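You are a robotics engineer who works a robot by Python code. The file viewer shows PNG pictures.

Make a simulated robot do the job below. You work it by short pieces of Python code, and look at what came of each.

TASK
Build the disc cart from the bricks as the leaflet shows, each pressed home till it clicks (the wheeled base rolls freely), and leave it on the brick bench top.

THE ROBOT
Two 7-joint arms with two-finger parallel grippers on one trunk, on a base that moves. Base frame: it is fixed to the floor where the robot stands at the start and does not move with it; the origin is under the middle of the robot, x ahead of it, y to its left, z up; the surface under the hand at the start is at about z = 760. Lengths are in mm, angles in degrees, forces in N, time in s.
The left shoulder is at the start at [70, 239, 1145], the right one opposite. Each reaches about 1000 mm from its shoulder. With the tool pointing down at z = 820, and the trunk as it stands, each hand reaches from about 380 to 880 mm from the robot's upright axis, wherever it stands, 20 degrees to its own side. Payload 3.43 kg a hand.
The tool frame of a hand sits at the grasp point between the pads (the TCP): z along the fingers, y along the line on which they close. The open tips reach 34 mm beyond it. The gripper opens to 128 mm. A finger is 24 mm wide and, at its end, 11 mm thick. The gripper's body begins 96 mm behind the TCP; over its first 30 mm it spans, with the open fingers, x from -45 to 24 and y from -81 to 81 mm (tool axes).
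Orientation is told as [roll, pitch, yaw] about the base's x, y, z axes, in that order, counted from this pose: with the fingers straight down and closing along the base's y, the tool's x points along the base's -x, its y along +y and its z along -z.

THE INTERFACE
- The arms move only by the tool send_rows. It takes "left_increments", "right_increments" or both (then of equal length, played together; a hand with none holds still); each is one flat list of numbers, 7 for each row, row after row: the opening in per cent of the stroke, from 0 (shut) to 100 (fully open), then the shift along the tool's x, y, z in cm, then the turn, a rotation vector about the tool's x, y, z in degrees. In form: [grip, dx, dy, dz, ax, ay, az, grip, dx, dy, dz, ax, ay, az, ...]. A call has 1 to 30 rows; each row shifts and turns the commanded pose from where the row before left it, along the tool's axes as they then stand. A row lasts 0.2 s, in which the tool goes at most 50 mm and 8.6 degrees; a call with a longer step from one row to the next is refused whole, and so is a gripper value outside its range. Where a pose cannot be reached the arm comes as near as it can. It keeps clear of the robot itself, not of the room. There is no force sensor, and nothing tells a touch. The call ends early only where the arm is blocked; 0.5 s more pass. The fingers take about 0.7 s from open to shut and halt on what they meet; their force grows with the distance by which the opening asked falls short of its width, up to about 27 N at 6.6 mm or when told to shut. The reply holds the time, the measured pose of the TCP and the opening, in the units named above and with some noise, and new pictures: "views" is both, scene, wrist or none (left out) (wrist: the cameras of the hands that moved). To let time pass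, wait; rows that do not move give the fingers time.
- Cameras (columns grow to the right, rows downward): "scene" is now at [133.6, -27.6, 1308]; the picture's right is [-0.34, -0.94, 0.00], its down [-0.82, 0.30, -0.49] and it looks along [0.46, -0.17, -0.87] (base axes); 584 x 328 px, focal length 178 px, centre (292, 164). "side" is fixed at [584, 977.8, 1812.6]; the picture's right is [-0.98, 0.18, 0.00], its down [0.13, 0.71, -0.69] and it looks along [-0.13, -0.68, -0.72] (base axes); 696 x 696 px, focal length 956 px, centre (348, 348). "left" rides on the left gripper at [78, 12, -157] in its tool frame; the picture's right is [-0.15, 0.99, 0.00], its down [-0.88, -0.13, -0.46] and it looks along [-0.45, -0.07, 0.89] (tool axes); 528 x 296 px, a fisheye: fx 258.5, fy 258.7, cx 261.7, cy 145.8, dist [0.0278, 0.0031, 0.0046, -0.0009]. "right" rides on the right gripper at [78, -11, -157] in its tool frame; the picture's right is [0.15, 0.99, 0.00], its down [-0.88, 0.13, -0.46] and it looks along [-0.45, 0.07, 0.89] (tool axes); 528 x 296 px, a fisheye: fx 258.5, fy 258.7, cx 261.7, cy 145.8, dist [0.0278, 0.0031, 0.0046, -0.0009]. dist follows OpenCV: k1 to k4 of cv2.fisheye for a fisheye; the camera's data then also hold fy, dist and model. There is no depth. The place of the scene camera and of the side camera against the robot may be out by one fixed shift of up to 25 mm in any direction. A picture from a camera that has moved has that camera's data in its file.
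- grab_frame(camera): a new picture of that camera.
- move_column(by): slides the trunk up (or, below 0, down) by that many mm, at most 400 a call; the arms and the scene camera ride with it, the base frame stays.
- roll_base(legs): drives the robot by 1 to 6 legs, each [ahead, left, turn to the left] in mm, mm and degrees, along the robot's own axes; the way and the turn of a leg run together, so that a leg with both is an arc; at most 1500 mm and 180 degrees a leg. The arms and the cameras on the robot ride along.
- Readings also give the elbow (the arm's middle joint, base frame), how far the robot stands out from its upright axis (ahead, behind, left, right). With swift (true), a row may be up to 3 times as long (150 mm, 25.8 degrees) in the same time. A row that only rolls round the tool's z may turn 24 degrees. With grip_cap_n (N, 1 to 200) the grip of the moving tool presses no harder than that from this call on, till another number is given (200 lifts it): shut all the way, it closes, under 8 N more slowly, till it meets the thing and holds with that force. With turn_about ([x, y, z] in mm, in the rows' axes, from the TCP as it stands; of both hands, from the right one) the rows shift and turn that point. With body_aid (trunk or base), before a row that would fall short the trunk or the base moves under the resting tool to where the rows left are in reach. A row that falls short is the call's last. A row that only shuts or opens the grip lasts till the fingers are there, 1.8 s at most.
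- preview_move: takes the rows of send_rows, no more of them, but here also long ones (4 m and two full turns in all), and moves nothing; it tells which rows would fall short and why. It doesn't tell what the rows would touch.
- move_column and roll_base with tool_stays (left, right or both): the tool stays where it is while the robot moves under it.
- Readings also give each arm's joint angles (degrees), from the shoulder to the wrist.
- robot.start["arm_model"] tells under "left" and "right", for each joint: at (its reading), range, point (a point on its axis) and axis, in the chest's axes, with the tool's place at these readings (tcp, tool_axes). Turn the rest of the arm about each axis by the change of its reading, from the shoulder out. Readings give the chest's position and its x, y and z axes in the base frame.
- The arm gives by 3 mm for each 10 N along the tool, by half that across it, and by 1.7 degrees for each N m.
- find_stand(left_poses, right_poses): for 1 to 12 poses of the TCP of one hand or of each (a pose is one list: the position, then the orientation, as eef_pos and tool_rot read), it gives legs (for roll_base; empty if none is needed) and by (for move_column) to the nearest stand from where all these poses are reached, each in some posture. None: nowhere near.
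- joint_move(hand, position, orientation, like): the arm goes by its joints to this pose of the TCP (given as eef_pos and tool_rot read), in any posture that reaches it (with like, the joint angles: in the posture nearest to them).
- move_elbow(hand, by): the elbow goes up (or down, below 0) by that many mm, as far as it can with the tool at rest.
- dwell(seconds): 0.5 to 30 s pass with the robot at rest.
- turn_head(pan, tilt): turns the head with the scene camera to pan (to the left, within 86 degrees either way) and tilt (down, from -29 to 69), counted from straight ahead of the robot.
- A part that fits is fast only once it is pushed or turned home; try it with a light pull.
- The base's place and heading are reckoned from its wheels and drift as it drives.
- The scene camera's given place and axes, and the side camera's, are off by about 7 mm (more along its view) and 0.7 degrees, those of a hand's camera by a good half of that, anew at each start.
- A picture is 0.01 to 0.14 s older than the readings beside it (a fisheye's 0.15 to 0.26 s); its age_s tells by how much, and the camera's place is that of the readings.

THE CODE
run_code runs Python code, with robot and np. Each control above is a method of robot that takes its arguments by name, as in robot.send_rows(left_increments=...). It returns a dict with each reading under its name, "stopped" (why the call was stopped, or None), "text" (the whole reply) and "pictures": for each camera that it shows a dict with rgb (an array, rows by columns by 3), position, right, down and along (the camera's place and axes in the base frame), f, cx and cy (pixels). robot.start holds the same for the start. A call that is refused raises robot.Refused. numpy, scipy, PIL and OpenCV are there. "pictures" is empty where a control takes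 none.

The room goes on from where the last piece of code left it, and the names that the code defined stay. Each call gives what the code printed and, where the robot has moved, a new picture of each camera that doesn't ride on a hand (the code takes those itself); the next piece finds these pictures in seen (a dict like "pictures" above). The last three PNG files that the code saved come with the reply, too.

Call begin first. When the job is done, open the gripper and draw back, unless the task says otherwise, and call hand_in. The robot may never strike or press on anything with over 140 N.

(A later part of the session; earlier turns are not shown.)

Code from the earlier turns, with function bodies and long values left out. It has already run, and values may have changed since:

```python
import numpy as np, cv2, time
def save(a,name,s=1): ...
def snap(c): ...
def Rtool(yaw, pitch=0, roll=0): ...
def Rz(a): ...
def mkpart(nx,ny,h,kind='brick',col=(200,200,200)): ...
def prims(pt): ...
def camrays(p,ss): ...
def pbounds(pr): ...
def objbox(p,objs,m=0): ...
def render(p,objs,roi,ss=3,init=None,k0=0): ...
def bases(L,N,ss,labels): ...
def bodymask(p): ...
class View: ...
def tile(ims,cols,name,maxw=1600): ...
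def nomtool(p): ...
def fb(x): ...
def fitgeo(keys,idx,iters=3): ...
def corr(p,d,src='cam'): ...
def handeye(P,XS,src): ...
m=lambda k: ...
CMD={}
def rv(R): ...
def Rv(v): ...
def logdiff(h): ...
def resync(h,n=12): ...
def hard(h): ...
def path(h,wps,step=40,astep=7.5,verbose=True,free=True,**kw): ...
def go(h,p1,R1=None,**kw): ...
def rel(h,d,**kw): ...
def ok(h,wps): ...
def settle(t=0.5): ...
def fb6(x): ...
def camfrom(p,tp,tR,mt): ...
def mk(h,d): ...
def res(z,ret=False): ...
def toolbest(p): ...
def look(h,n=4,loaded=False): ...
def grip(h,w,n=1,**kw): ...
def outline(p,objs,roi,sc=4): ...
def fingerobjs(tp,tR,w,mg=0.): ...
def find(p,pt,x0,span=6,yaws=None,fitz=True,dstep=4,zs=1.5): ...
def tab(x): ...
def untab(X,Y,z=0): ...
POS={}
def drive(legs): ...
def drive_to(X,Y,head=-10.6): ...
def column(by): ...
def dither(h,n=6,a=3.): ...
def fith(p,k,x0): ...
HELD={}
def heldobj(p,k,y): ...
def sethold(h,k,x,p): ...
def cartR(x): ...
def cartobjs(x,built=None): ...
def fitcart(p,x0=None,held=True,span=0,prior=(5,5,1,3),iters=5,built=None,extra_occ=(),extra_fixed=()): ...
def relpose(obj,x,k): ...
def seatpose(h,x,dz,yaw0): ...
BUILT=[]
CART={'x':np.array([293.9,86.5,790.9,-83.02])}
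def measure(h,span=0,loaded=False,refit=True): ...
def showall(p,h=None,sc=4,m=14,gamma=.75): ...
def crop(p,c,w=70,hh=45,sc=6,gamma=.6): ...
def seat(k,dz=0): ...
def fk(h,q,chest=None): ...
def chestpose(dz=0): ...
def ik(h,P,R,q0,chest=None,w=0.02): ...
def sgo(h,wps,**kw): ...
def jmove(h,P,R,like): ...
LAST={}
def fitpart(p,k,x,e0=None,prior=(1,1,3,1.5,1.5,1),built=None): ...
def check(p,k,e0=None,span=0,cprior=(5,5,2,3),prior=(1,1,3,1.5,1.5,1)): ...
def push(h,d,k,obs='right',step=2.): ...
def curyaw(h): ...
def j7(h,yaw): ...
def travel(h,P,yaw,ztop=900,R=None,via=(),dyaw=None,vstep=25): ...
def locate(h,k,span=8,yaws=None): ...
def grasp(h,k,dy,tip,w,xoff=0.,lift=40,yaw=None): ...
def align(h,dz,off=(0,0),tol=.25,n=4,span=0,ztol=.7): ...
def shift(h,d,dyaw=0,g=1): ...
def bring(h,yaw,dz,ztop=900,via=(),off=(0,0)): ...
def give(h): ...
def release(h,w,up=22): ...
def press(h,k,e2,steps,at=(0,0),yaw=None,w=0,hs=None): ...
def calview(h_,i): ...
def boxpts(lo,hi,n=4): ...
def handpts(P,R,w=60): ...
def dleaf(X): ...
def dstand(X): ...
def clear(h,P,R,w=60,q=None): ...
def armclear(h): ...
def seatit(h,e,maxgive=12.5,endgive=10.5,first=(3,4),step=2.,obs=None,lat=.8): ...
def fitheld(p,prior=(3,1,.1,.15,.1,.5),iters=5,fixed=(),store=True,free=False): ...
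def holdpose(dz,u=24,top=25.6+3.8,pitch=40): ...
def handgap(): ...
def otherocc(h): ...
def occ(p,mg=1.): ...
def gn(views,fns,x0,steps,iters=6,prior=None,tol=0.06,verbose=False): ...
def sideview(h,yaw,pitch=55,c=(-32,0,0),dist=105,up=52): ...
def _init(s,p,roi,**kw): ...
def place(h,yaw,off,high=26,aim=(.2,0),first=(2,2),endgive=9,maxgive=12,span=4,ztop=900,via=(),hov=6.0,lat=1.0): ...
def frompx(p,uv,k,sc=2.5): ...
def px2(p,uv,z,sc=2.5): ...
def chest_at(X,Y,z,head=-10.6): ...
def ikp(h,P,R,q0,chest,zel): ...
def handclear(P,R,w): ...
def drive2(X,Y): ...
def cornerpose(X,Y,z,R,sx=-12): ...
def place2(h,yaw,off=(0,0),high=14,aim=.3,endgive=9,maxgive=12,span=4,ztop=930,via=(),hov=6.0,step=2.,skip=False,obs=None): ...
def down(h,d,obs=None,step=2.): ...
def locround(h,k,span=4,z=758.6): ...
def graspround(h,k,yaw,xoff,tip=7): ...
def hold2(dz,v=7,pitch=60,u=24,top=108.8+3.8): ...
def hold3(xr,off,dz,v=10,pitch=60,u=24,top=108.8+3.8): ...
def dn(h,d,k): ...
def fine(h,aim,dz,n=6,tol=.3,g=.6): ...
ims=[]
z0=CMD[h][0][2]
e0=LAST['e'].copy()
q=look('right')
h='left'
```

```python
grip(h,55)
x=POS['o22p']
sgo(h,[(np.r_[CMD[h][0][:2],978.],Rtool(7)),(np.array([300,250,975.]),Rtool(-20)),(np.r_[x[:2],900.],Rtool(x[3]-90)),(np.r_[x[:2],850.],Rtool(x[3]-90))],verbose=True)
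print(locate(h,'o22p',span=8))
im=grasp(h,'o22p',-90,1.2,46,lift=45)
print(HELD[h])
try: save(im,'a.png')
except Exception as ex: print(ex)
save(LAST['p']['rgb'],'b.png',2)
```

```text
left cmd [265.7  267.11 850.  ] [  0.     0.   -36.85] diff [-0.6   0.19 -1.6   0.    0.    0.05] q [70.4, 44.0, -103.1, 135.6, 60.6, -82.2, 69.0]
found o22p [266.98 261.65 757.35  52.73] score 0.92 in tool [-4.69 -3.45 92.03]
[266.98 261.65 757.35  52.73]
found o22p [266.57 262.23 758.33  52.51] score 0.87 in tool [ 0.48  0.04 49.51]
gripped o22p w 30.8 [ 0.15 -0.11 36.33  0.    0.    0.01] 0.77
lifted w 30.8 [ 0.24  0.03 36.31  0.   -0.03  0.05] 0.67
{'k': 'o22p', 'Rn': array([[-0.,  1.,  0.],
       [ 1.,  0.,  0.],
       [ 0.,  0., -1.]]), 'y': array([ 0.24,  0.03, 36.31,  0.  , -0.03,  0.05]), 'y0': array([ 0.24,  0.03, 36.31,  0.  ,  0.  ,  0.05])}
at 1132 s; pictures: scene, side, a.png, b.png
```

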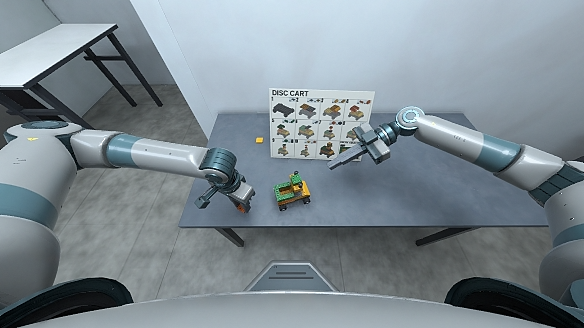

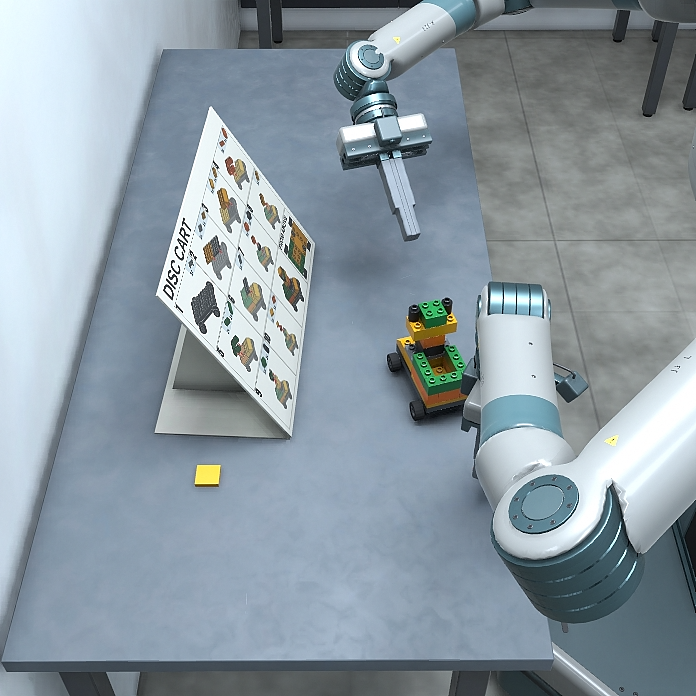

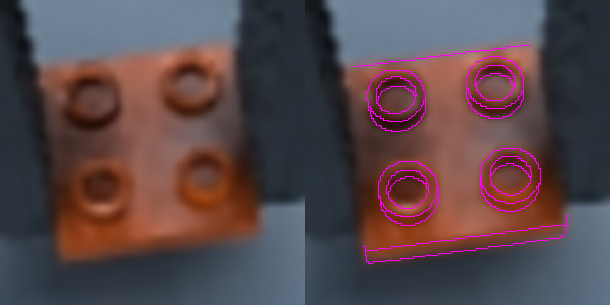

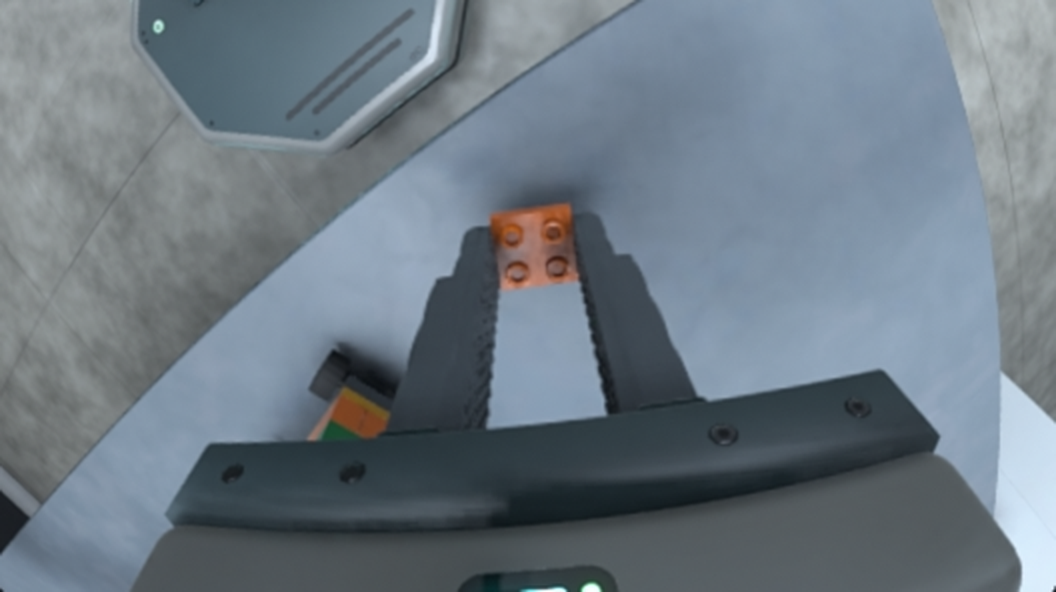

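```python
sgo(h,[(np.r_[CMD[h][0][:2]+[10,0],900.],CMD[h][1]),(np.array([285,230,978.]),Rtool(-10))],verbose=False)
bring(h,7,20,978)
e=align(h,10,off=(0,.3),span=4,n=2,tol=.6,ztol=2)
rel('right',Rz(CART['x'][3])@np.array([-55,0,-22]),step=15,verbose=False); print('gap',handgap())
down(h,0)
e=fine(h,(0,.25),6,tol=.3,g=.7)
q=look('right'); 
save(showall(LAST['p'],h,sc=4),'a.png'); save(crop(q,seat('o22p'),55,32,10),'b.png')
```

```text
left cmd [295.68  60.09 955.02] [0.   0.   6.88] diff [-1.18 -1.49 -0.12 -0.17 -0.22 -0.18] q [80.1, 15.0, -91.4, 117.9, 79.1, -90.8, 120.2]
held [ 0.15  0.03 36.27  0.   -0.04  0.05] cart [293.44  75.4  790.81 -83.26] 0.83 | OFF [-0.02 -0.44 18.73  0.18 -0.18 -0.01]
held [ 0.07  0.03 36.29  0.   -0.06  0.05] cart [293.24  74.62 790.31 -83.32] 0.83 | OFF [-1.6   1.35 10.51  0.14 -0.1   0.05]
gap 23.316500502953833
cmdz 946.3 read [-0.26  0.91 -0.93] | held [ 0.11 36.21 -0.12] | cart [293.01  74.98 790.01 -83.38] 0.83 | OFF [-1.76  1.48 10.34  0.23 -0.15  0.06] w 30.8
cmdz 946.3 read [-0.26  0.91 -0.93] | held [ 0.2  36.12 -0.07] | cart [293.01  74.97 790.   -83.37] 0.83 | OFF [-1.77  1.4  10.43  0.19 -0.14  0.07] w 30.8
cmdz 942.7 read [-1.86  0.38 -0.59] | held [ 0.11 36.23 -0.08] | cart [291.8   74.71 790.15 -83.39] 0.81 | OFF [-0.29  0.29  6.97  0.22 -0.18  0.01] w 30.8
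at 1143 s; pictures: scene, side, a.png, b.png
```

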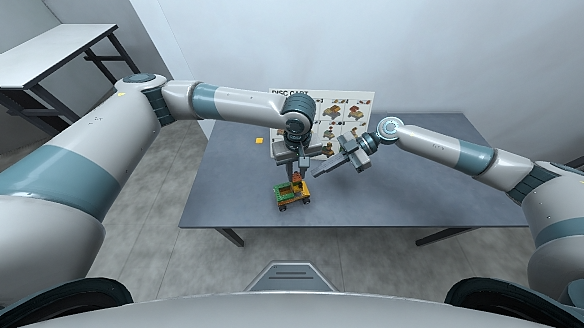

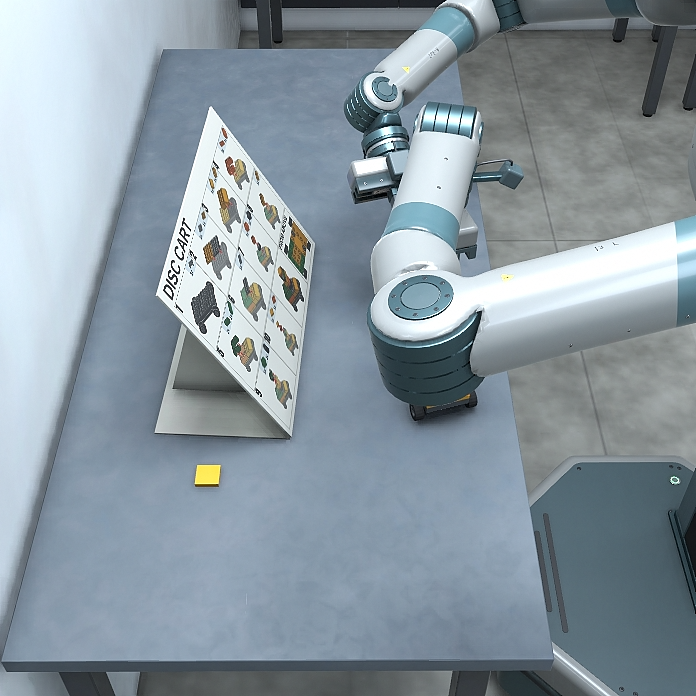

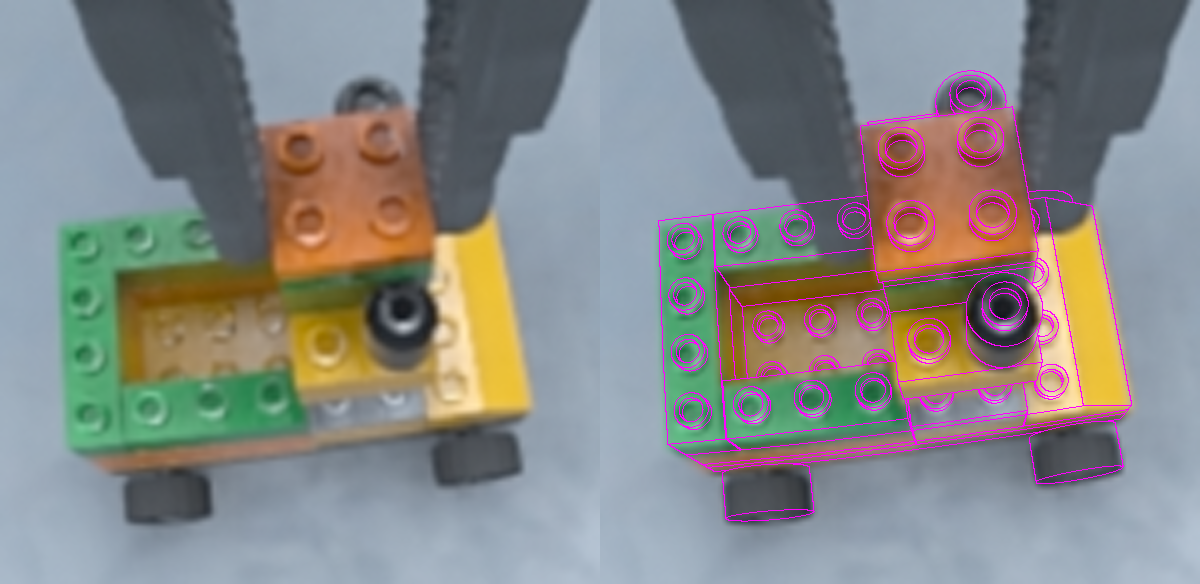

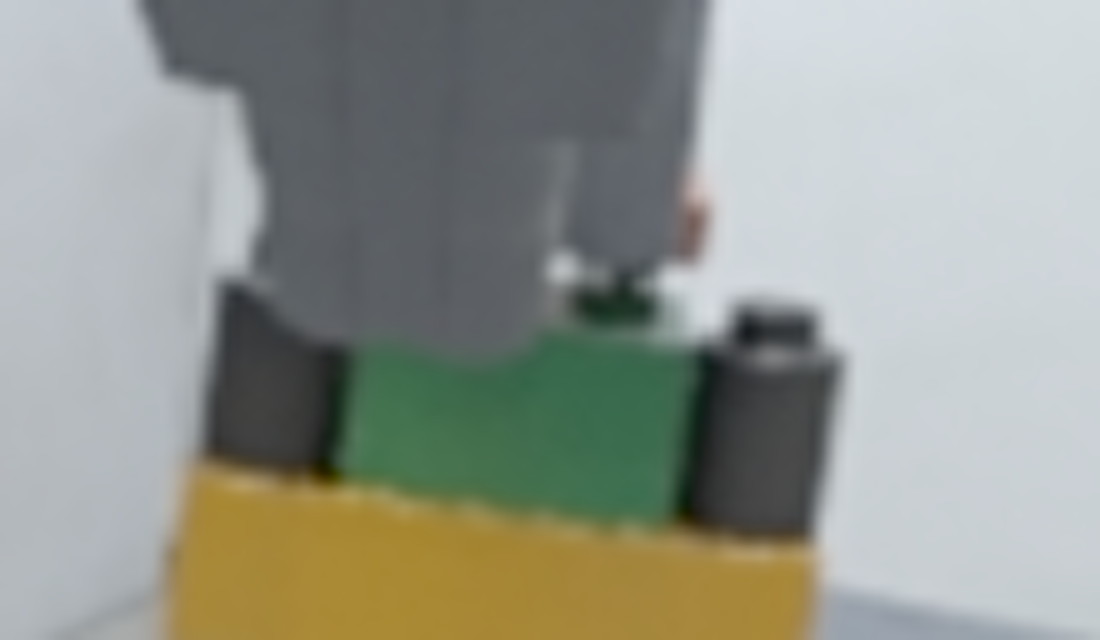

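```python
grip('right',120,n=2); print(handgap())
down(h,0); ims=[]; z0=CMD[h][0][2]; e0=LAST['e'].copy(); y0=HELD[h]['y'][2]
for i,d in enumerate([2.5,1.5,1.5,2,2,2,2,2]):
    ims.append(dn(h,d,'o22p')); e=LAST['e']; slip=y0-HELD[h]['y'][2]; g=(z0-CMD[h][0][2])-(e0[2]-e[2])-slip; print('   give %.1f slip %.1f'%(g,slip))
    if g>7 or np.abs(e[:2]).max()>.8 or slip>1.2: break
tile(ims,3,'a.png',1800)
```

```text
24.017258440486437
cmdz 942.7 read [-1.81  0.38 -0.59] | held [ 0.06 36.32 -0.12] | cart [291.78  74.7  790.11 -83.4 ] 0.81 | OFF [-0.29  0.43  6.93  0.27 -0.18  0.03] w 30.8
cmdz 940.2 read [-0.96  0.18  0.41] | held [ 0.03 36.24 -0.26] | cart [292.71  74.31 789.99 -83.38] 0.79 | OFF [-0.45  0.38  5.61  0.4  -0.23 -0.02] w 30.8
   give 1.1 slip 0.1
cmdz 938.7 read [-0.36  0.48  0.06] | held [ 0.06 36.25 -0.16] | cart [293.14  74.86 790.38 -83.22] 0.79 | OFF [-0.21  0.44  3.37  0.29 -0.19 -0.01] w 30.8
   give 0.4 slip 0.1
cmdz 937.2 read [-0.36  0.58  1.36] | held [ 0.07 36.23 -0.19] | cart [293.18  74.96 790.33 -83.23] 0.80 | OFF [-0.21  0.4   3.25  0.34 -0.19 -0.  ] w 30.8
   give 1.7 slip 0.1
cmdz 935.2 read [-1.16  1.23  2.21] | held [ 0.12 36.2  -0.12] | cart [292.35  75.5  789.71 -83.32] 0.79 | OFF [-0.27  0.42  2.74  0.27 -0.26 -0.02] w 30.8
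   give 3.2 slip 0.1
cmdz 933.2 read [-0.91  0.03  3.26] | held [ 0.07 36.27 -0.15] | cart [292.65  74.25 789.27 -83.27] 0.79 | OFF [-0.29  0.43  2.16  0.33 -0.33 -0.05] w 30.8
   give 4.7 slip 0.0
cmdz 931.2 read [-0.81  0.38  3.46] | held [ 0.14 36.17 -0.13] | cart [292.68  74.7  789.68 -83.38] 0.79 | OFF [-0.24  0.39  0.05  0.21 -0.25 -0.01] w 30.8
   give 4.5 slip 0.1
cmdz 929.2 read [-0.71  0.03  5.41] | held [ 0.12 36.22 -0.1 ] | cart [292.82  74.3  789.59 -83.38] 0.78 | OFF [-0.3   0.35  0.04  0.13 -0.22 -0.02] w 30.8
   give 6.5 slip 0.1
cmdz 927.2 read [-0.71  0.28  7.36] | held [ 0.13 36.19 -0.1 ] | cart [292.83  74.52 789.5  -83.37] 0.78 | OFF [-0.34  0.33  0.11  0.12 -0.22 -0.03] w 30.8
   give 8.6 slip 0.1
at 1157 s; pictures: scene, side, a.png
```

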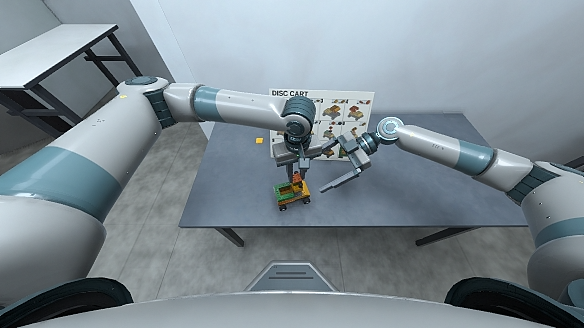

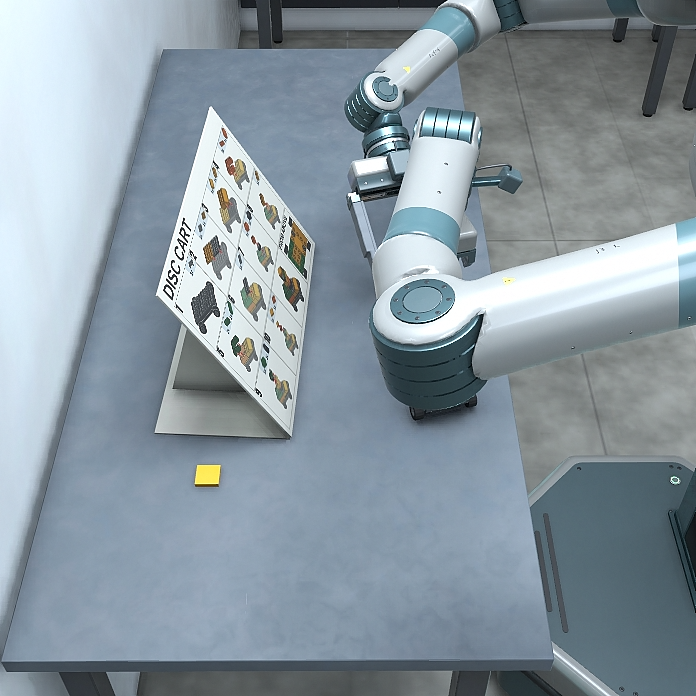

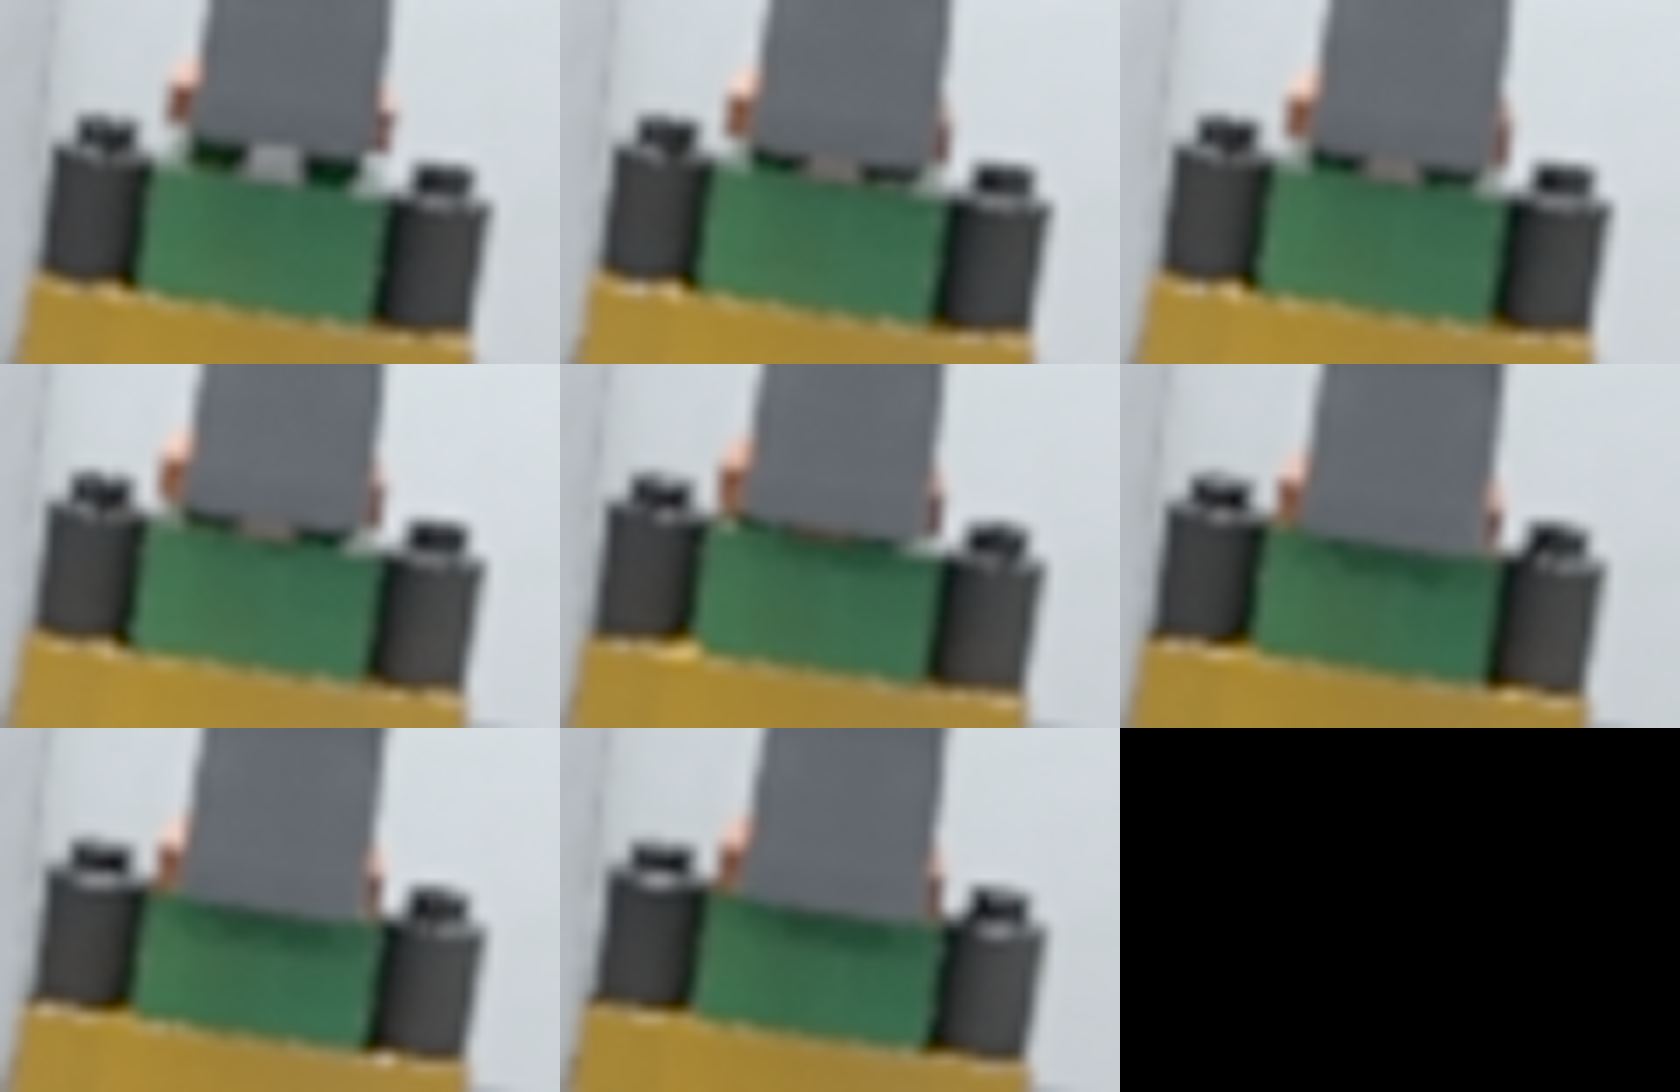

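```python
CART['x']=LAST['x'].copy()
rel(h,[0,0,7],step=3,free=False,verbose=False)
grip(h,44,n=2)
rel(h,[0,0,4],step=3,free=False,verbose=False)
rel(h,[0,0,45],step=12,verbose=False)
HELD.pop(h,None); BUILT.append('o22p')
q=look('right'); check(q,'o22p'); save(crop(q,seat('o22p'),55,32,10),'b.png')
rel('right',Rz(CART['x'][3])@np.array([60,0,15]),step=20,verbose=False)
print(CMD[h][0], tab(POS['tile']))
x=POS['tile']
for yw in (-101,-11):
  for pt in (0,-8,8):
    for ro in (0,):
        print(yw,pt,end=' '); clear(h,np.r_[x[:2],795],Rtool(yw,pt,ro),46)
print(Rtool(-101,8),Rtool(-101,0,8))
```

```text
check o22p cart [292.47  74.74 791.33 -83.33] OFF [-0.57  0.09  0.17 -0.    0.4   0.08] 0.90 0.94
[295.76  58.84 983.24] [583.34 295.2 ]
-101 0 clear: leaflet 24 stand 19 wall 169 arm-leaflet 30 | ik err 0.0 margin 38 [ 72.  15. -92.  48.  81. -73. -56.]
-101 -8 clear: leaflet 4 stand 0 wall 170 arm-leaflet 2 | ik err 0.0 margin 35 [ 72.  12. -92.  46.  74. -78. -53.]
-101 8 clear: leaflet 40 stand 33 wall 169 arm-leaflet 60 | ik err 0.0 margin 41 [ 72.  18. -92.  49.  89. -69. -61.]
-11 0 clear: leaflet 7 stand 2 wall 186 arm-leaflet 30 | ik err 0.0 margin 38 [ 69.  15. -84.  48.  74. -77.  33.]
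-11 -8 clear: leaflet 8 stand 3 wall 148 arm-leaflet 22 | ik err 0.0 margin 26 [ 70.   7. -81.  28.  78. -83.  21.]
-11 8 clear: leaflet 7 stand 2 wall 200 arm-leaflet 45 | ik err 0.0 margin 43 [ 67.  20. -84.  60.  67. -72.  42.]
[[ 0.19  0.98 -0.03]
 [ 0.97 -0.19 -0.14]
 [-0.14  0.   -0.99]] [[ 0.19  0.97  0.14]
 [ 0.98 -0.19 -0.03]
 [ 0.    0.14 -0.99]]
at 1163 s; pictures: scene, side, b.png
```

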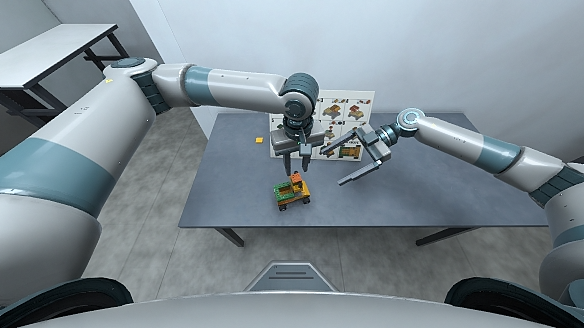

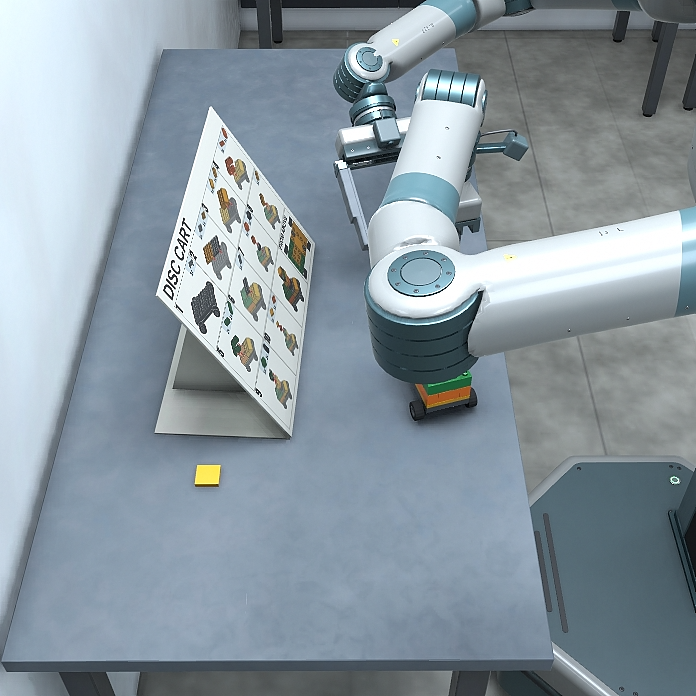

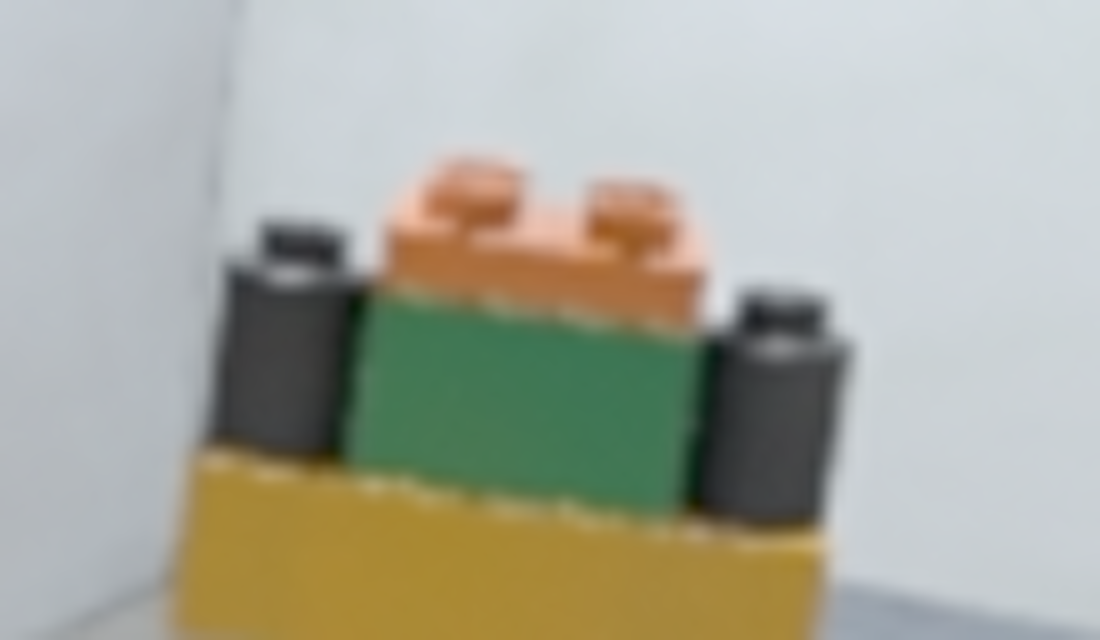

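```python
h='left'; x=POS['tile']; Rt=Rtool(-101,15)
for z in (795,830,850): clear(h,np.r_[x[:2],z]-[0,0,0]+Rz(-101)@np.array([-9,0,0]),Rt,46)
Pa=untab(560,420,880); Pb=untab(583,335,845)
print(Pa,Pb); clear(h,Pa,Rt,50); clear(h,Pb,Rt,50)
grip(h,50)
r=sgo(h,[(np.array([400,280,980.]),Rtool(-25)),(untab(470,440,930),Rtool(-80,8)),(Pa,Rt)],verbose=True); armclear(h)
r=sgo(h,[(Pb,Rt,20)],verbose=True); armclear(h)
print(locate(h,'tile',span=8))
save(LAST['p']['rgb'],'b.png',3)
```

```text
clear: leaflet 61 stand 54 wall 169 arm-leaflet 95 | ik err 0.0 margin 44 [ 70.  21. -90.  48.  95. -66. -67.]
clear: leaflet 60 stand 53 wall 169 arm-leaflet 100 | ik err 0.0 margin 46 [ 73.  23. -90.  53.  95. -68. -64.]
clear: leaflet 61 stand 53 wall 169 arm-leaflet 105 | ik err 0.0 margin 46 [ 75.  24. -91.  55.  97. -69. -62.]
[627.7  309.82 880.  ] [634.68 222.04 845.  ]
clear: leaflet 172 stand 167 wall 193 arm-leaflet 227 | ik err 0.0 margin 46 [ 79.  37. -96.  63. 102. -69. -68.]
clear: leaflet 91 stand 84 wall 170 arm-leaflet 133 | ik err 0.0 margin 46 [ 75.  26. -91.  55.  97. -69. -65.]
left cmd [627.7  309.82 880.  ] [   0.  -15. -101.] diff [-0.6   0.18 -1.3   0.02  0.09  0.17] q [75.6, 37.9, -87.3, 65.4, 96.0, -73.0, -65.7]
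now: hand-leaflet 172 arm-leaflet 229 wall 193 elbow [356.9, 550.4, 1175.9]
left cmd [634.68 222.04 845.  ] [   0.  -15. -101.] diff [ 0.52 -1.04  0.5   0.02  0.09  0.17] q [74.0, 27.0, -88.9, 57.2, 94.9, -69.7, -63.3]
now: hand-leaflet 90 arm-leaflet 134 wall 169 elbow [374.4, 477.5, 1158.1]
found tile [626.24 180.87 760.18  79.63] score 0.95 in tool [-18.27  -0.39  92.69]
[626.24 180.87 760.18  79.63]
at 1171 s; pictures: scene, side, b.png
```

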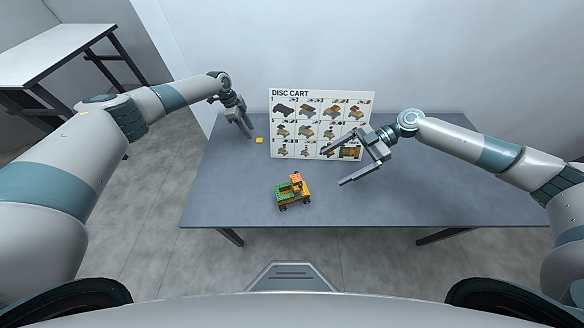

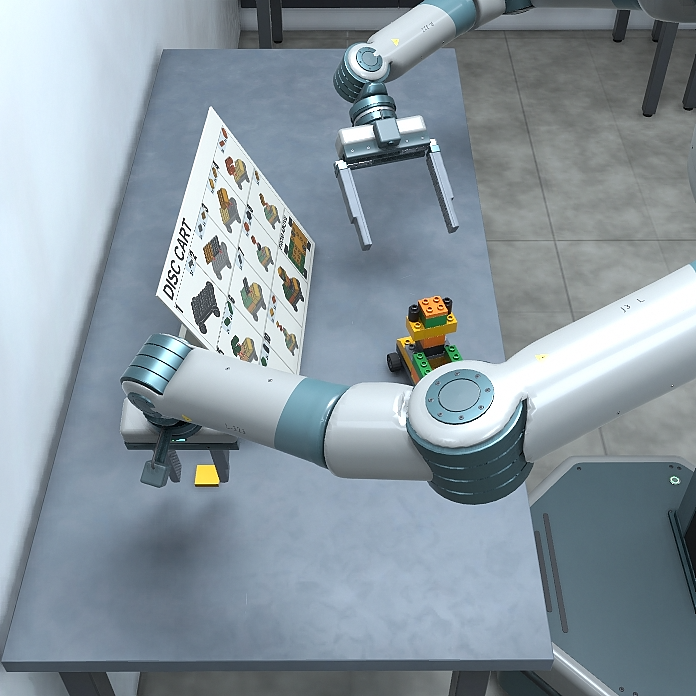

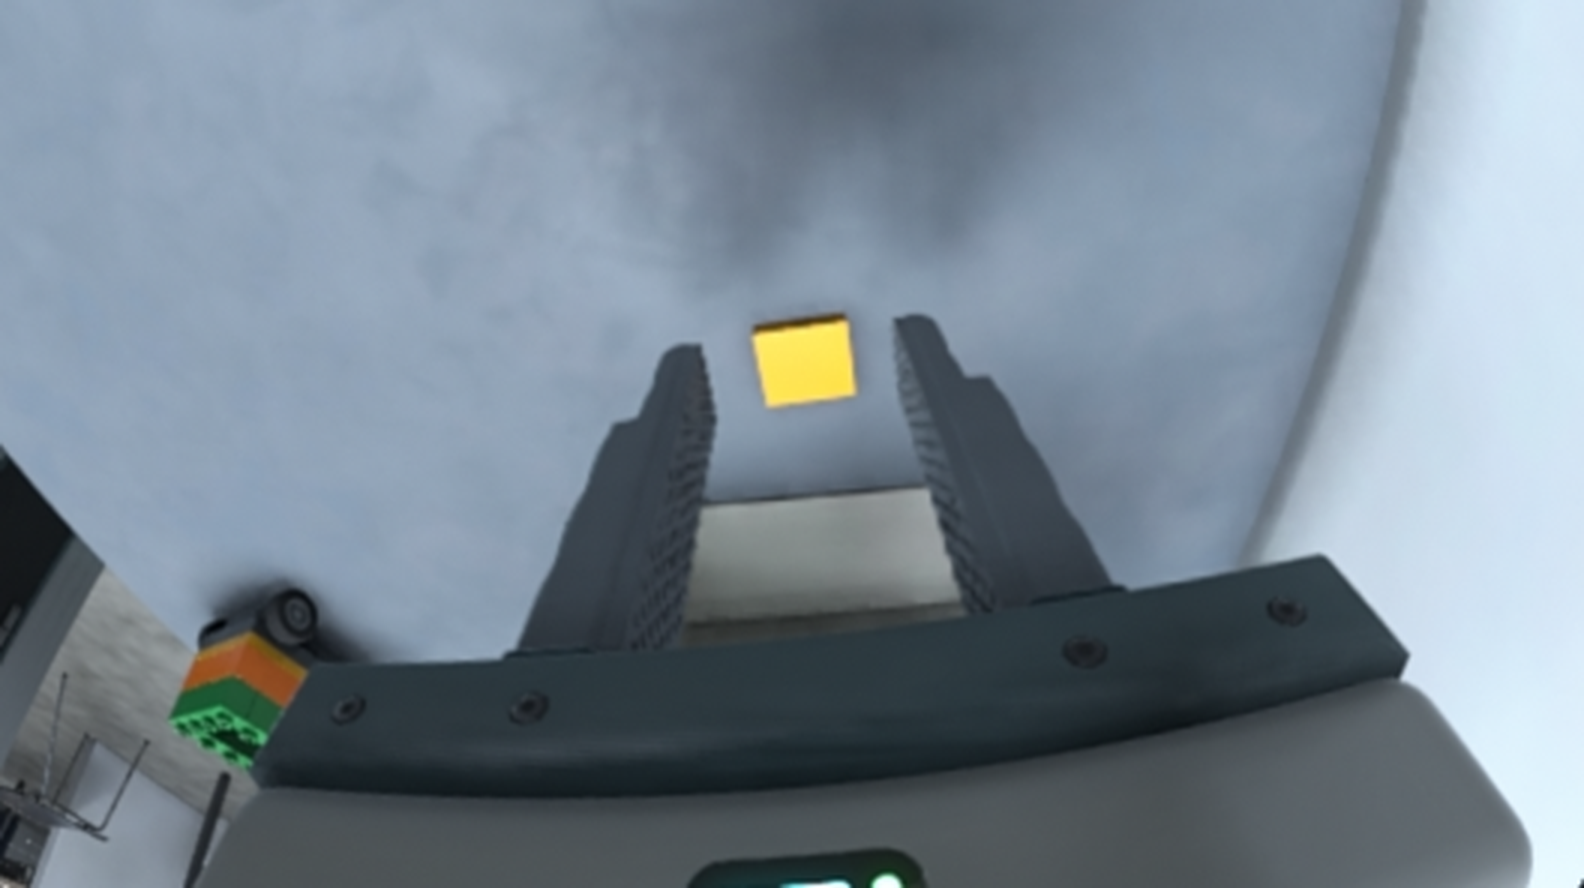

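```python
x=POS['tile']; Rt=Rtool(x[3]-180,10)
def tpose(x,Rt,zc):
    xa=Rt[:,0].copy(); xa[2]=0; xa/=np.linalg.norm(xa)
    corner=np.r_[x[:2],zc]+9*xa
    return corner-Rt@np.array([12,0,34.5])
P=tpose(x,Rt,758.6+12); clear(h,P,Rt,46)
grip(h,46)
sgo(h,[(P,Rt,15)],verbose=True); armclear(h)
x=locate(h,'tile',span=3); p=LAST['p']
P=tpose(x,Rt,758.6+1.2)+(p['cp']-p['P'])
go(h,np.r_[P[:2],CMD[h][0][2]],Rt,verbose=False); go(h,P,Rt,step=5)
x=locate(h,'tile',span=0); p=LAST['p']; print('corner z',(p['P']+p['R']@np.array([12,0,34.5])))
grip(h,0,n=1)
p=look(h); print('w',p['w'])
rel(h,[0,0,15],step=6,verbose=False)
p=look(h); print('w',p['w']); ZG=P.copy(); RG=Rt.copy()
save(p['rgb'],'b.png',3)
```

```text
clear: leaflet 42 stand 37 wall 171 arm-leaflet 71 | ik err 0.0 margin 43 [ 70.  20. -87.  51.  87. -71. -60.]
left cmd [626.81 183.99 806.66] [  -0.    -10.   -100.37] diff [-0.01 -0.39 -0.06 -0.06  0.21  0.04] q [72.4, 20.7, -91.4, 53.6, 89.9, -68.5, -58.4]
now: hand-leaflet 42 arm-leaflet 72 wall 170 elbow [378.4, 429.1, 1143.9]
found tile [626.05 180.18 758.46  79.59] score 0.95 in tool [ 4.93 -0.25 48.08]
left cmd [626.38 183.72 795.86] [  -0.    -10.   -100.37] diff [ 0.52 -3.02  0.34 -0.06  0.21  0.04] q [71.4, 20.0, -91.2, 52.0, 89.7, -67.9, -59.4]
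found tile [625.77 179.84 758.68  79.5 ] score 0.95 in tool [ 3.49  0.06 37.09]
corner z [627.29 188.54 759.74]
w 31.1
w 31.1
at 1179 s; pictures: scene, side, b.png
```

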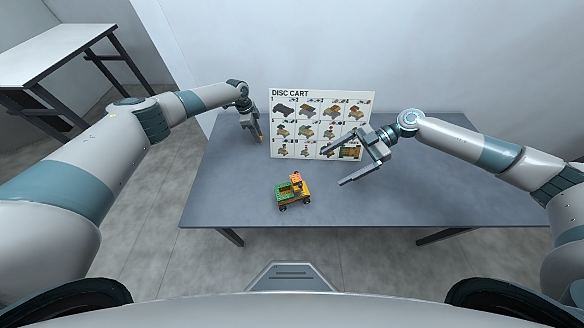

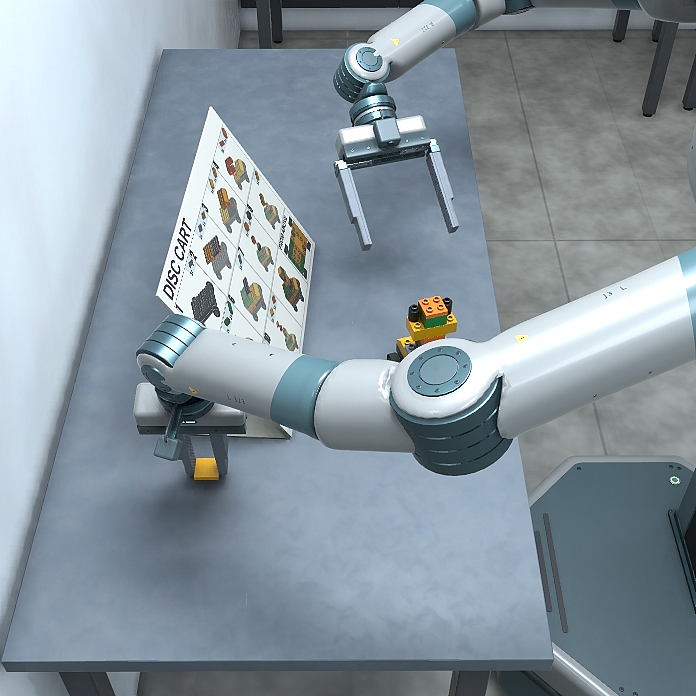

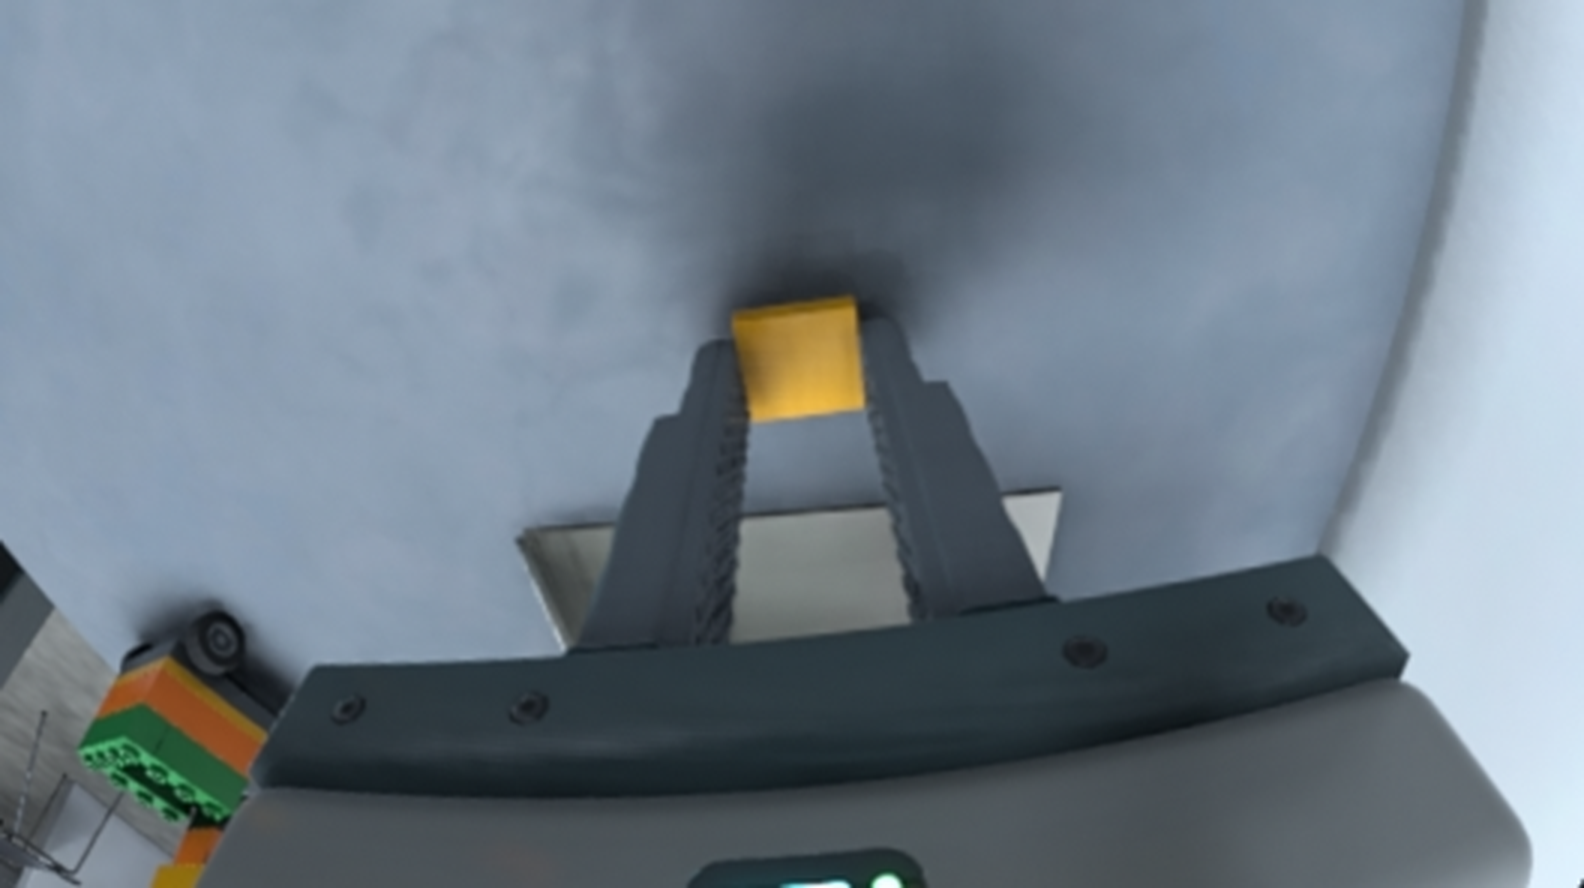

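```python
P1=untab(583,410,CMD[h][0][2]+5); P2=untab(420,410,ZG[2]+12)
sgo(h,[(P1,RG,20),(P2,RG,25)],verbose=True)
p=look(h); dzr=(p['P']-p['cp'])[2]; print('w',p['w'],dzr)
go(h,np.r_[P2[:2],ZG[2]-dzr-0.3],RG,step=4,free=False)
p=look(h,loaded=True); tp=p['P']+p['R']@np.array([3.5,0,37.1]); print(tp)
grip(h,46,n=2); rel(h,[0,0,3],step=3,free=False,verbose=False); rel(h,[0,0,50],step=15,verbose=False)
POS['tile']=np.r_[tp[:2],758.6,79.5]
sgo(h,[(np.r_[tp[:2],850.],Rtool(-10.5))],verbose=True)
print(locate(h,'tile',span=4))
im=grasp(h,'tile',-90,1.2,46,lift=45)
print(HELD[h]); save(im,'a.png'); save(LAST['p']['rgb'],'b.png',2)
```

```text
left cmd [488.25 325.74 807.86] [  -0.    -10.   -100.37] diff [ 0.95 -0.84  0.44 -0.    0.    0.17] q [69.5, 49.0, -94.2, 95.7, 80.9, -64.4, -42.6]
w 31.1 0.10292583571140312
left cmd [488.25 325.74 795.45] [  -0.    -10.   -100.37] diff [ 0.35 -0.74  0.75 -0.    0.    0.07] q [68.4, 48.3, -94.3, 94.4, 80.5, -63.4, -43.2]
[487.12 320.51 758.47]
left cmd [487.12 320.51 850.  ] [  0.    0.  -10.5] diff [-1.42 -0.51  0.8  -0.31 -0.04 -0.2 ] q [71.7, 46.4, -91.2, 100.3, 74.7, -77.9, 55.5]
found tile [487.82 322.98 758.89  79.58] score 0.95 in tool [-0.89  3.14 91.15]
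[487.82 322.98 758.89  79.58]
found tile [488.58 323.09 758.84  79.82] score 0.94 in tool [-1.03  0.81 50.39]
gripped tile w 30.8 [ 0.37  0.03 36.36  0.    0.   -0.29] 0.90
lifted w 30.8 [ 0.44  0.03 36.34  0.   -0.03  0.05] 0.82
{'k': 'tile', 'Rn': array([[ 0.,  1.,  0.],
       [ 1., -0., -0.],
       [-0.,  0., -1.]]), 'y': array([ 0.44,  0.03, 36.34,  0.  , -0.03,  0.05]), 'y0': array([ 0.44,  0.03, 36.34,  0.  ,  0.  ,  0.05])}
at 1196 s; pictures: scene, side, a.png, b.png
```

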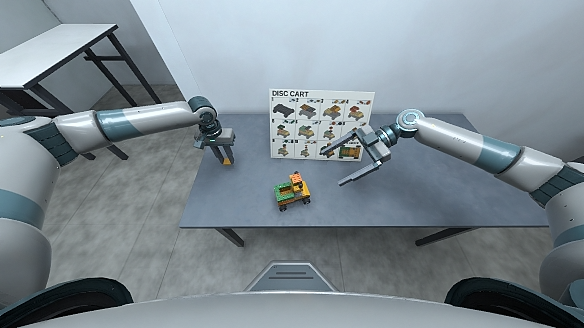

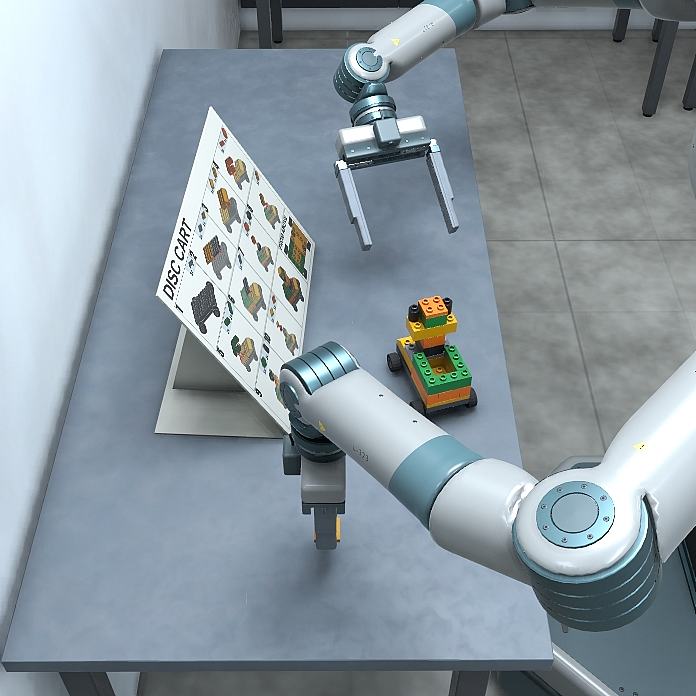

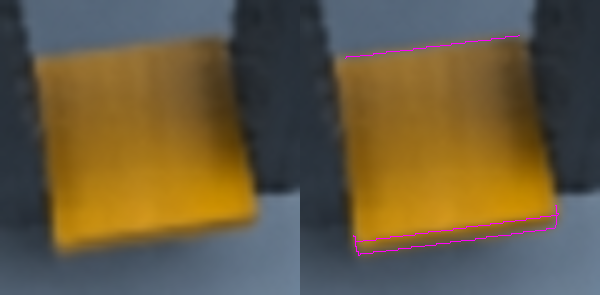

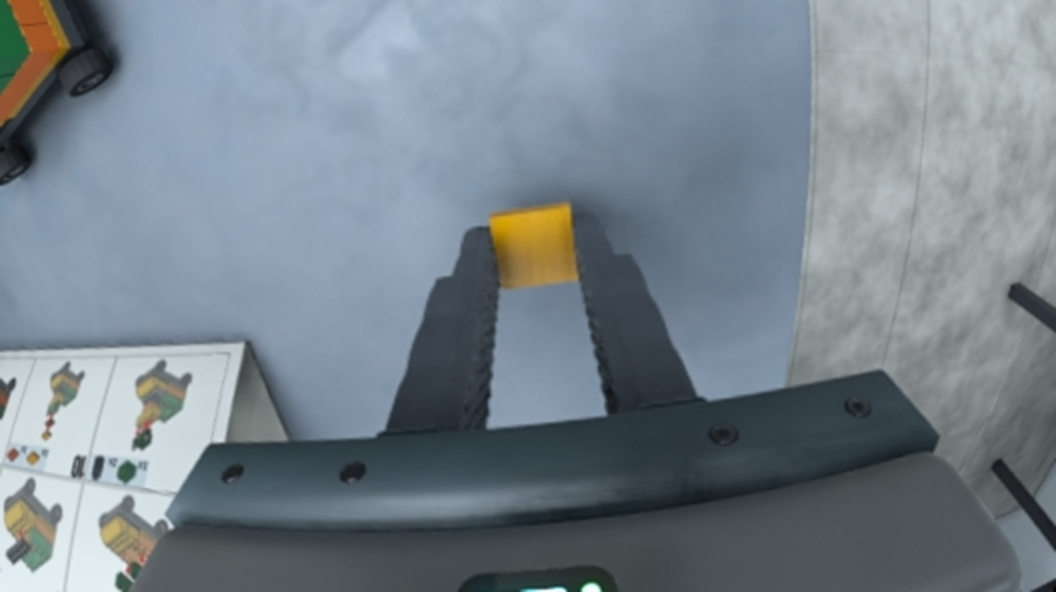

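```python
sgo(h,[(np.array([470,320,900.]),CMD[h][1]),(np.array([380,240,985.]),Rtool(0))],verbose=False)
bring(h,7,20,985)
e=align(h,10,off=(0,.3),span=4,n=2,tol=.6,ztol=2)
rel('right',Rz(CART['x'][3])@np.array([-60,0,-15]),step=15,verbose=False); print('gap',handgap())
down(h,0)
e=fine(h,(0,.3),6,tol=.3,g=.7)
q=look('right'); 
save(showall(LAST['p'],h,sc=4),'a.png'); save(crop(q,seat('tile'),55,32,10),'b.png')
```

```text
left cmd [295.11  58.65 961.04] [0.   0.   6.68] diff [-1.91  0.95 -0.54 -0.01  0.1  -0.38] q [78.6, 14.9, -88.6, 118.0, 79.4, -93.7, 119.4]
held [ 0.51  0.03 36.33  0.   -0.01  0.05] cart [293.87  74.64 790.36 -83.21] 0.80 | OFF [-0.44 -1.8  19.03 -0.09 -0.01 -0.37]
held [ 0.39  0.03 36.37  0.   -0.04  0.05] cart [293.3   74.42 790.56 -83.25] 0.81 | OFF [ 0.3   1.38  9.54 -0.11  0.03  0.11]
gap 18.956407419594314
cmdz 952.0 read [-0.49 -0.19 -0.86] | held [ 0.39 36.36 -0.11] | cart [292.82  74.32 790.09 -83.34] 0.81 | OFF [ 0.34  1.53  9.5  -0.11  0.04  0.13] w 30.8
cmdz 952.0 read [-0.44 -0.14 -0.86] | held [ 0.39 36.29 -0.15] | cart [292.85  74.31 790.13 -83.35] 0.81 | OFF [ 0.28  1.55  9.53 -0.07  0.04  0.14] w 30.8
cmdz 949.2 read [-0.15 -0.54 -0.79] | held [ 0.38 36.28 -0.18] | cart [293.61  73.83 790.11 -83.33] 0.82 | OFF [-0.07  0.32  6.81  0.13  0.05  0.18] w 30.8
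at 1208 s; pictures: scene, side, a.png, b.png
```

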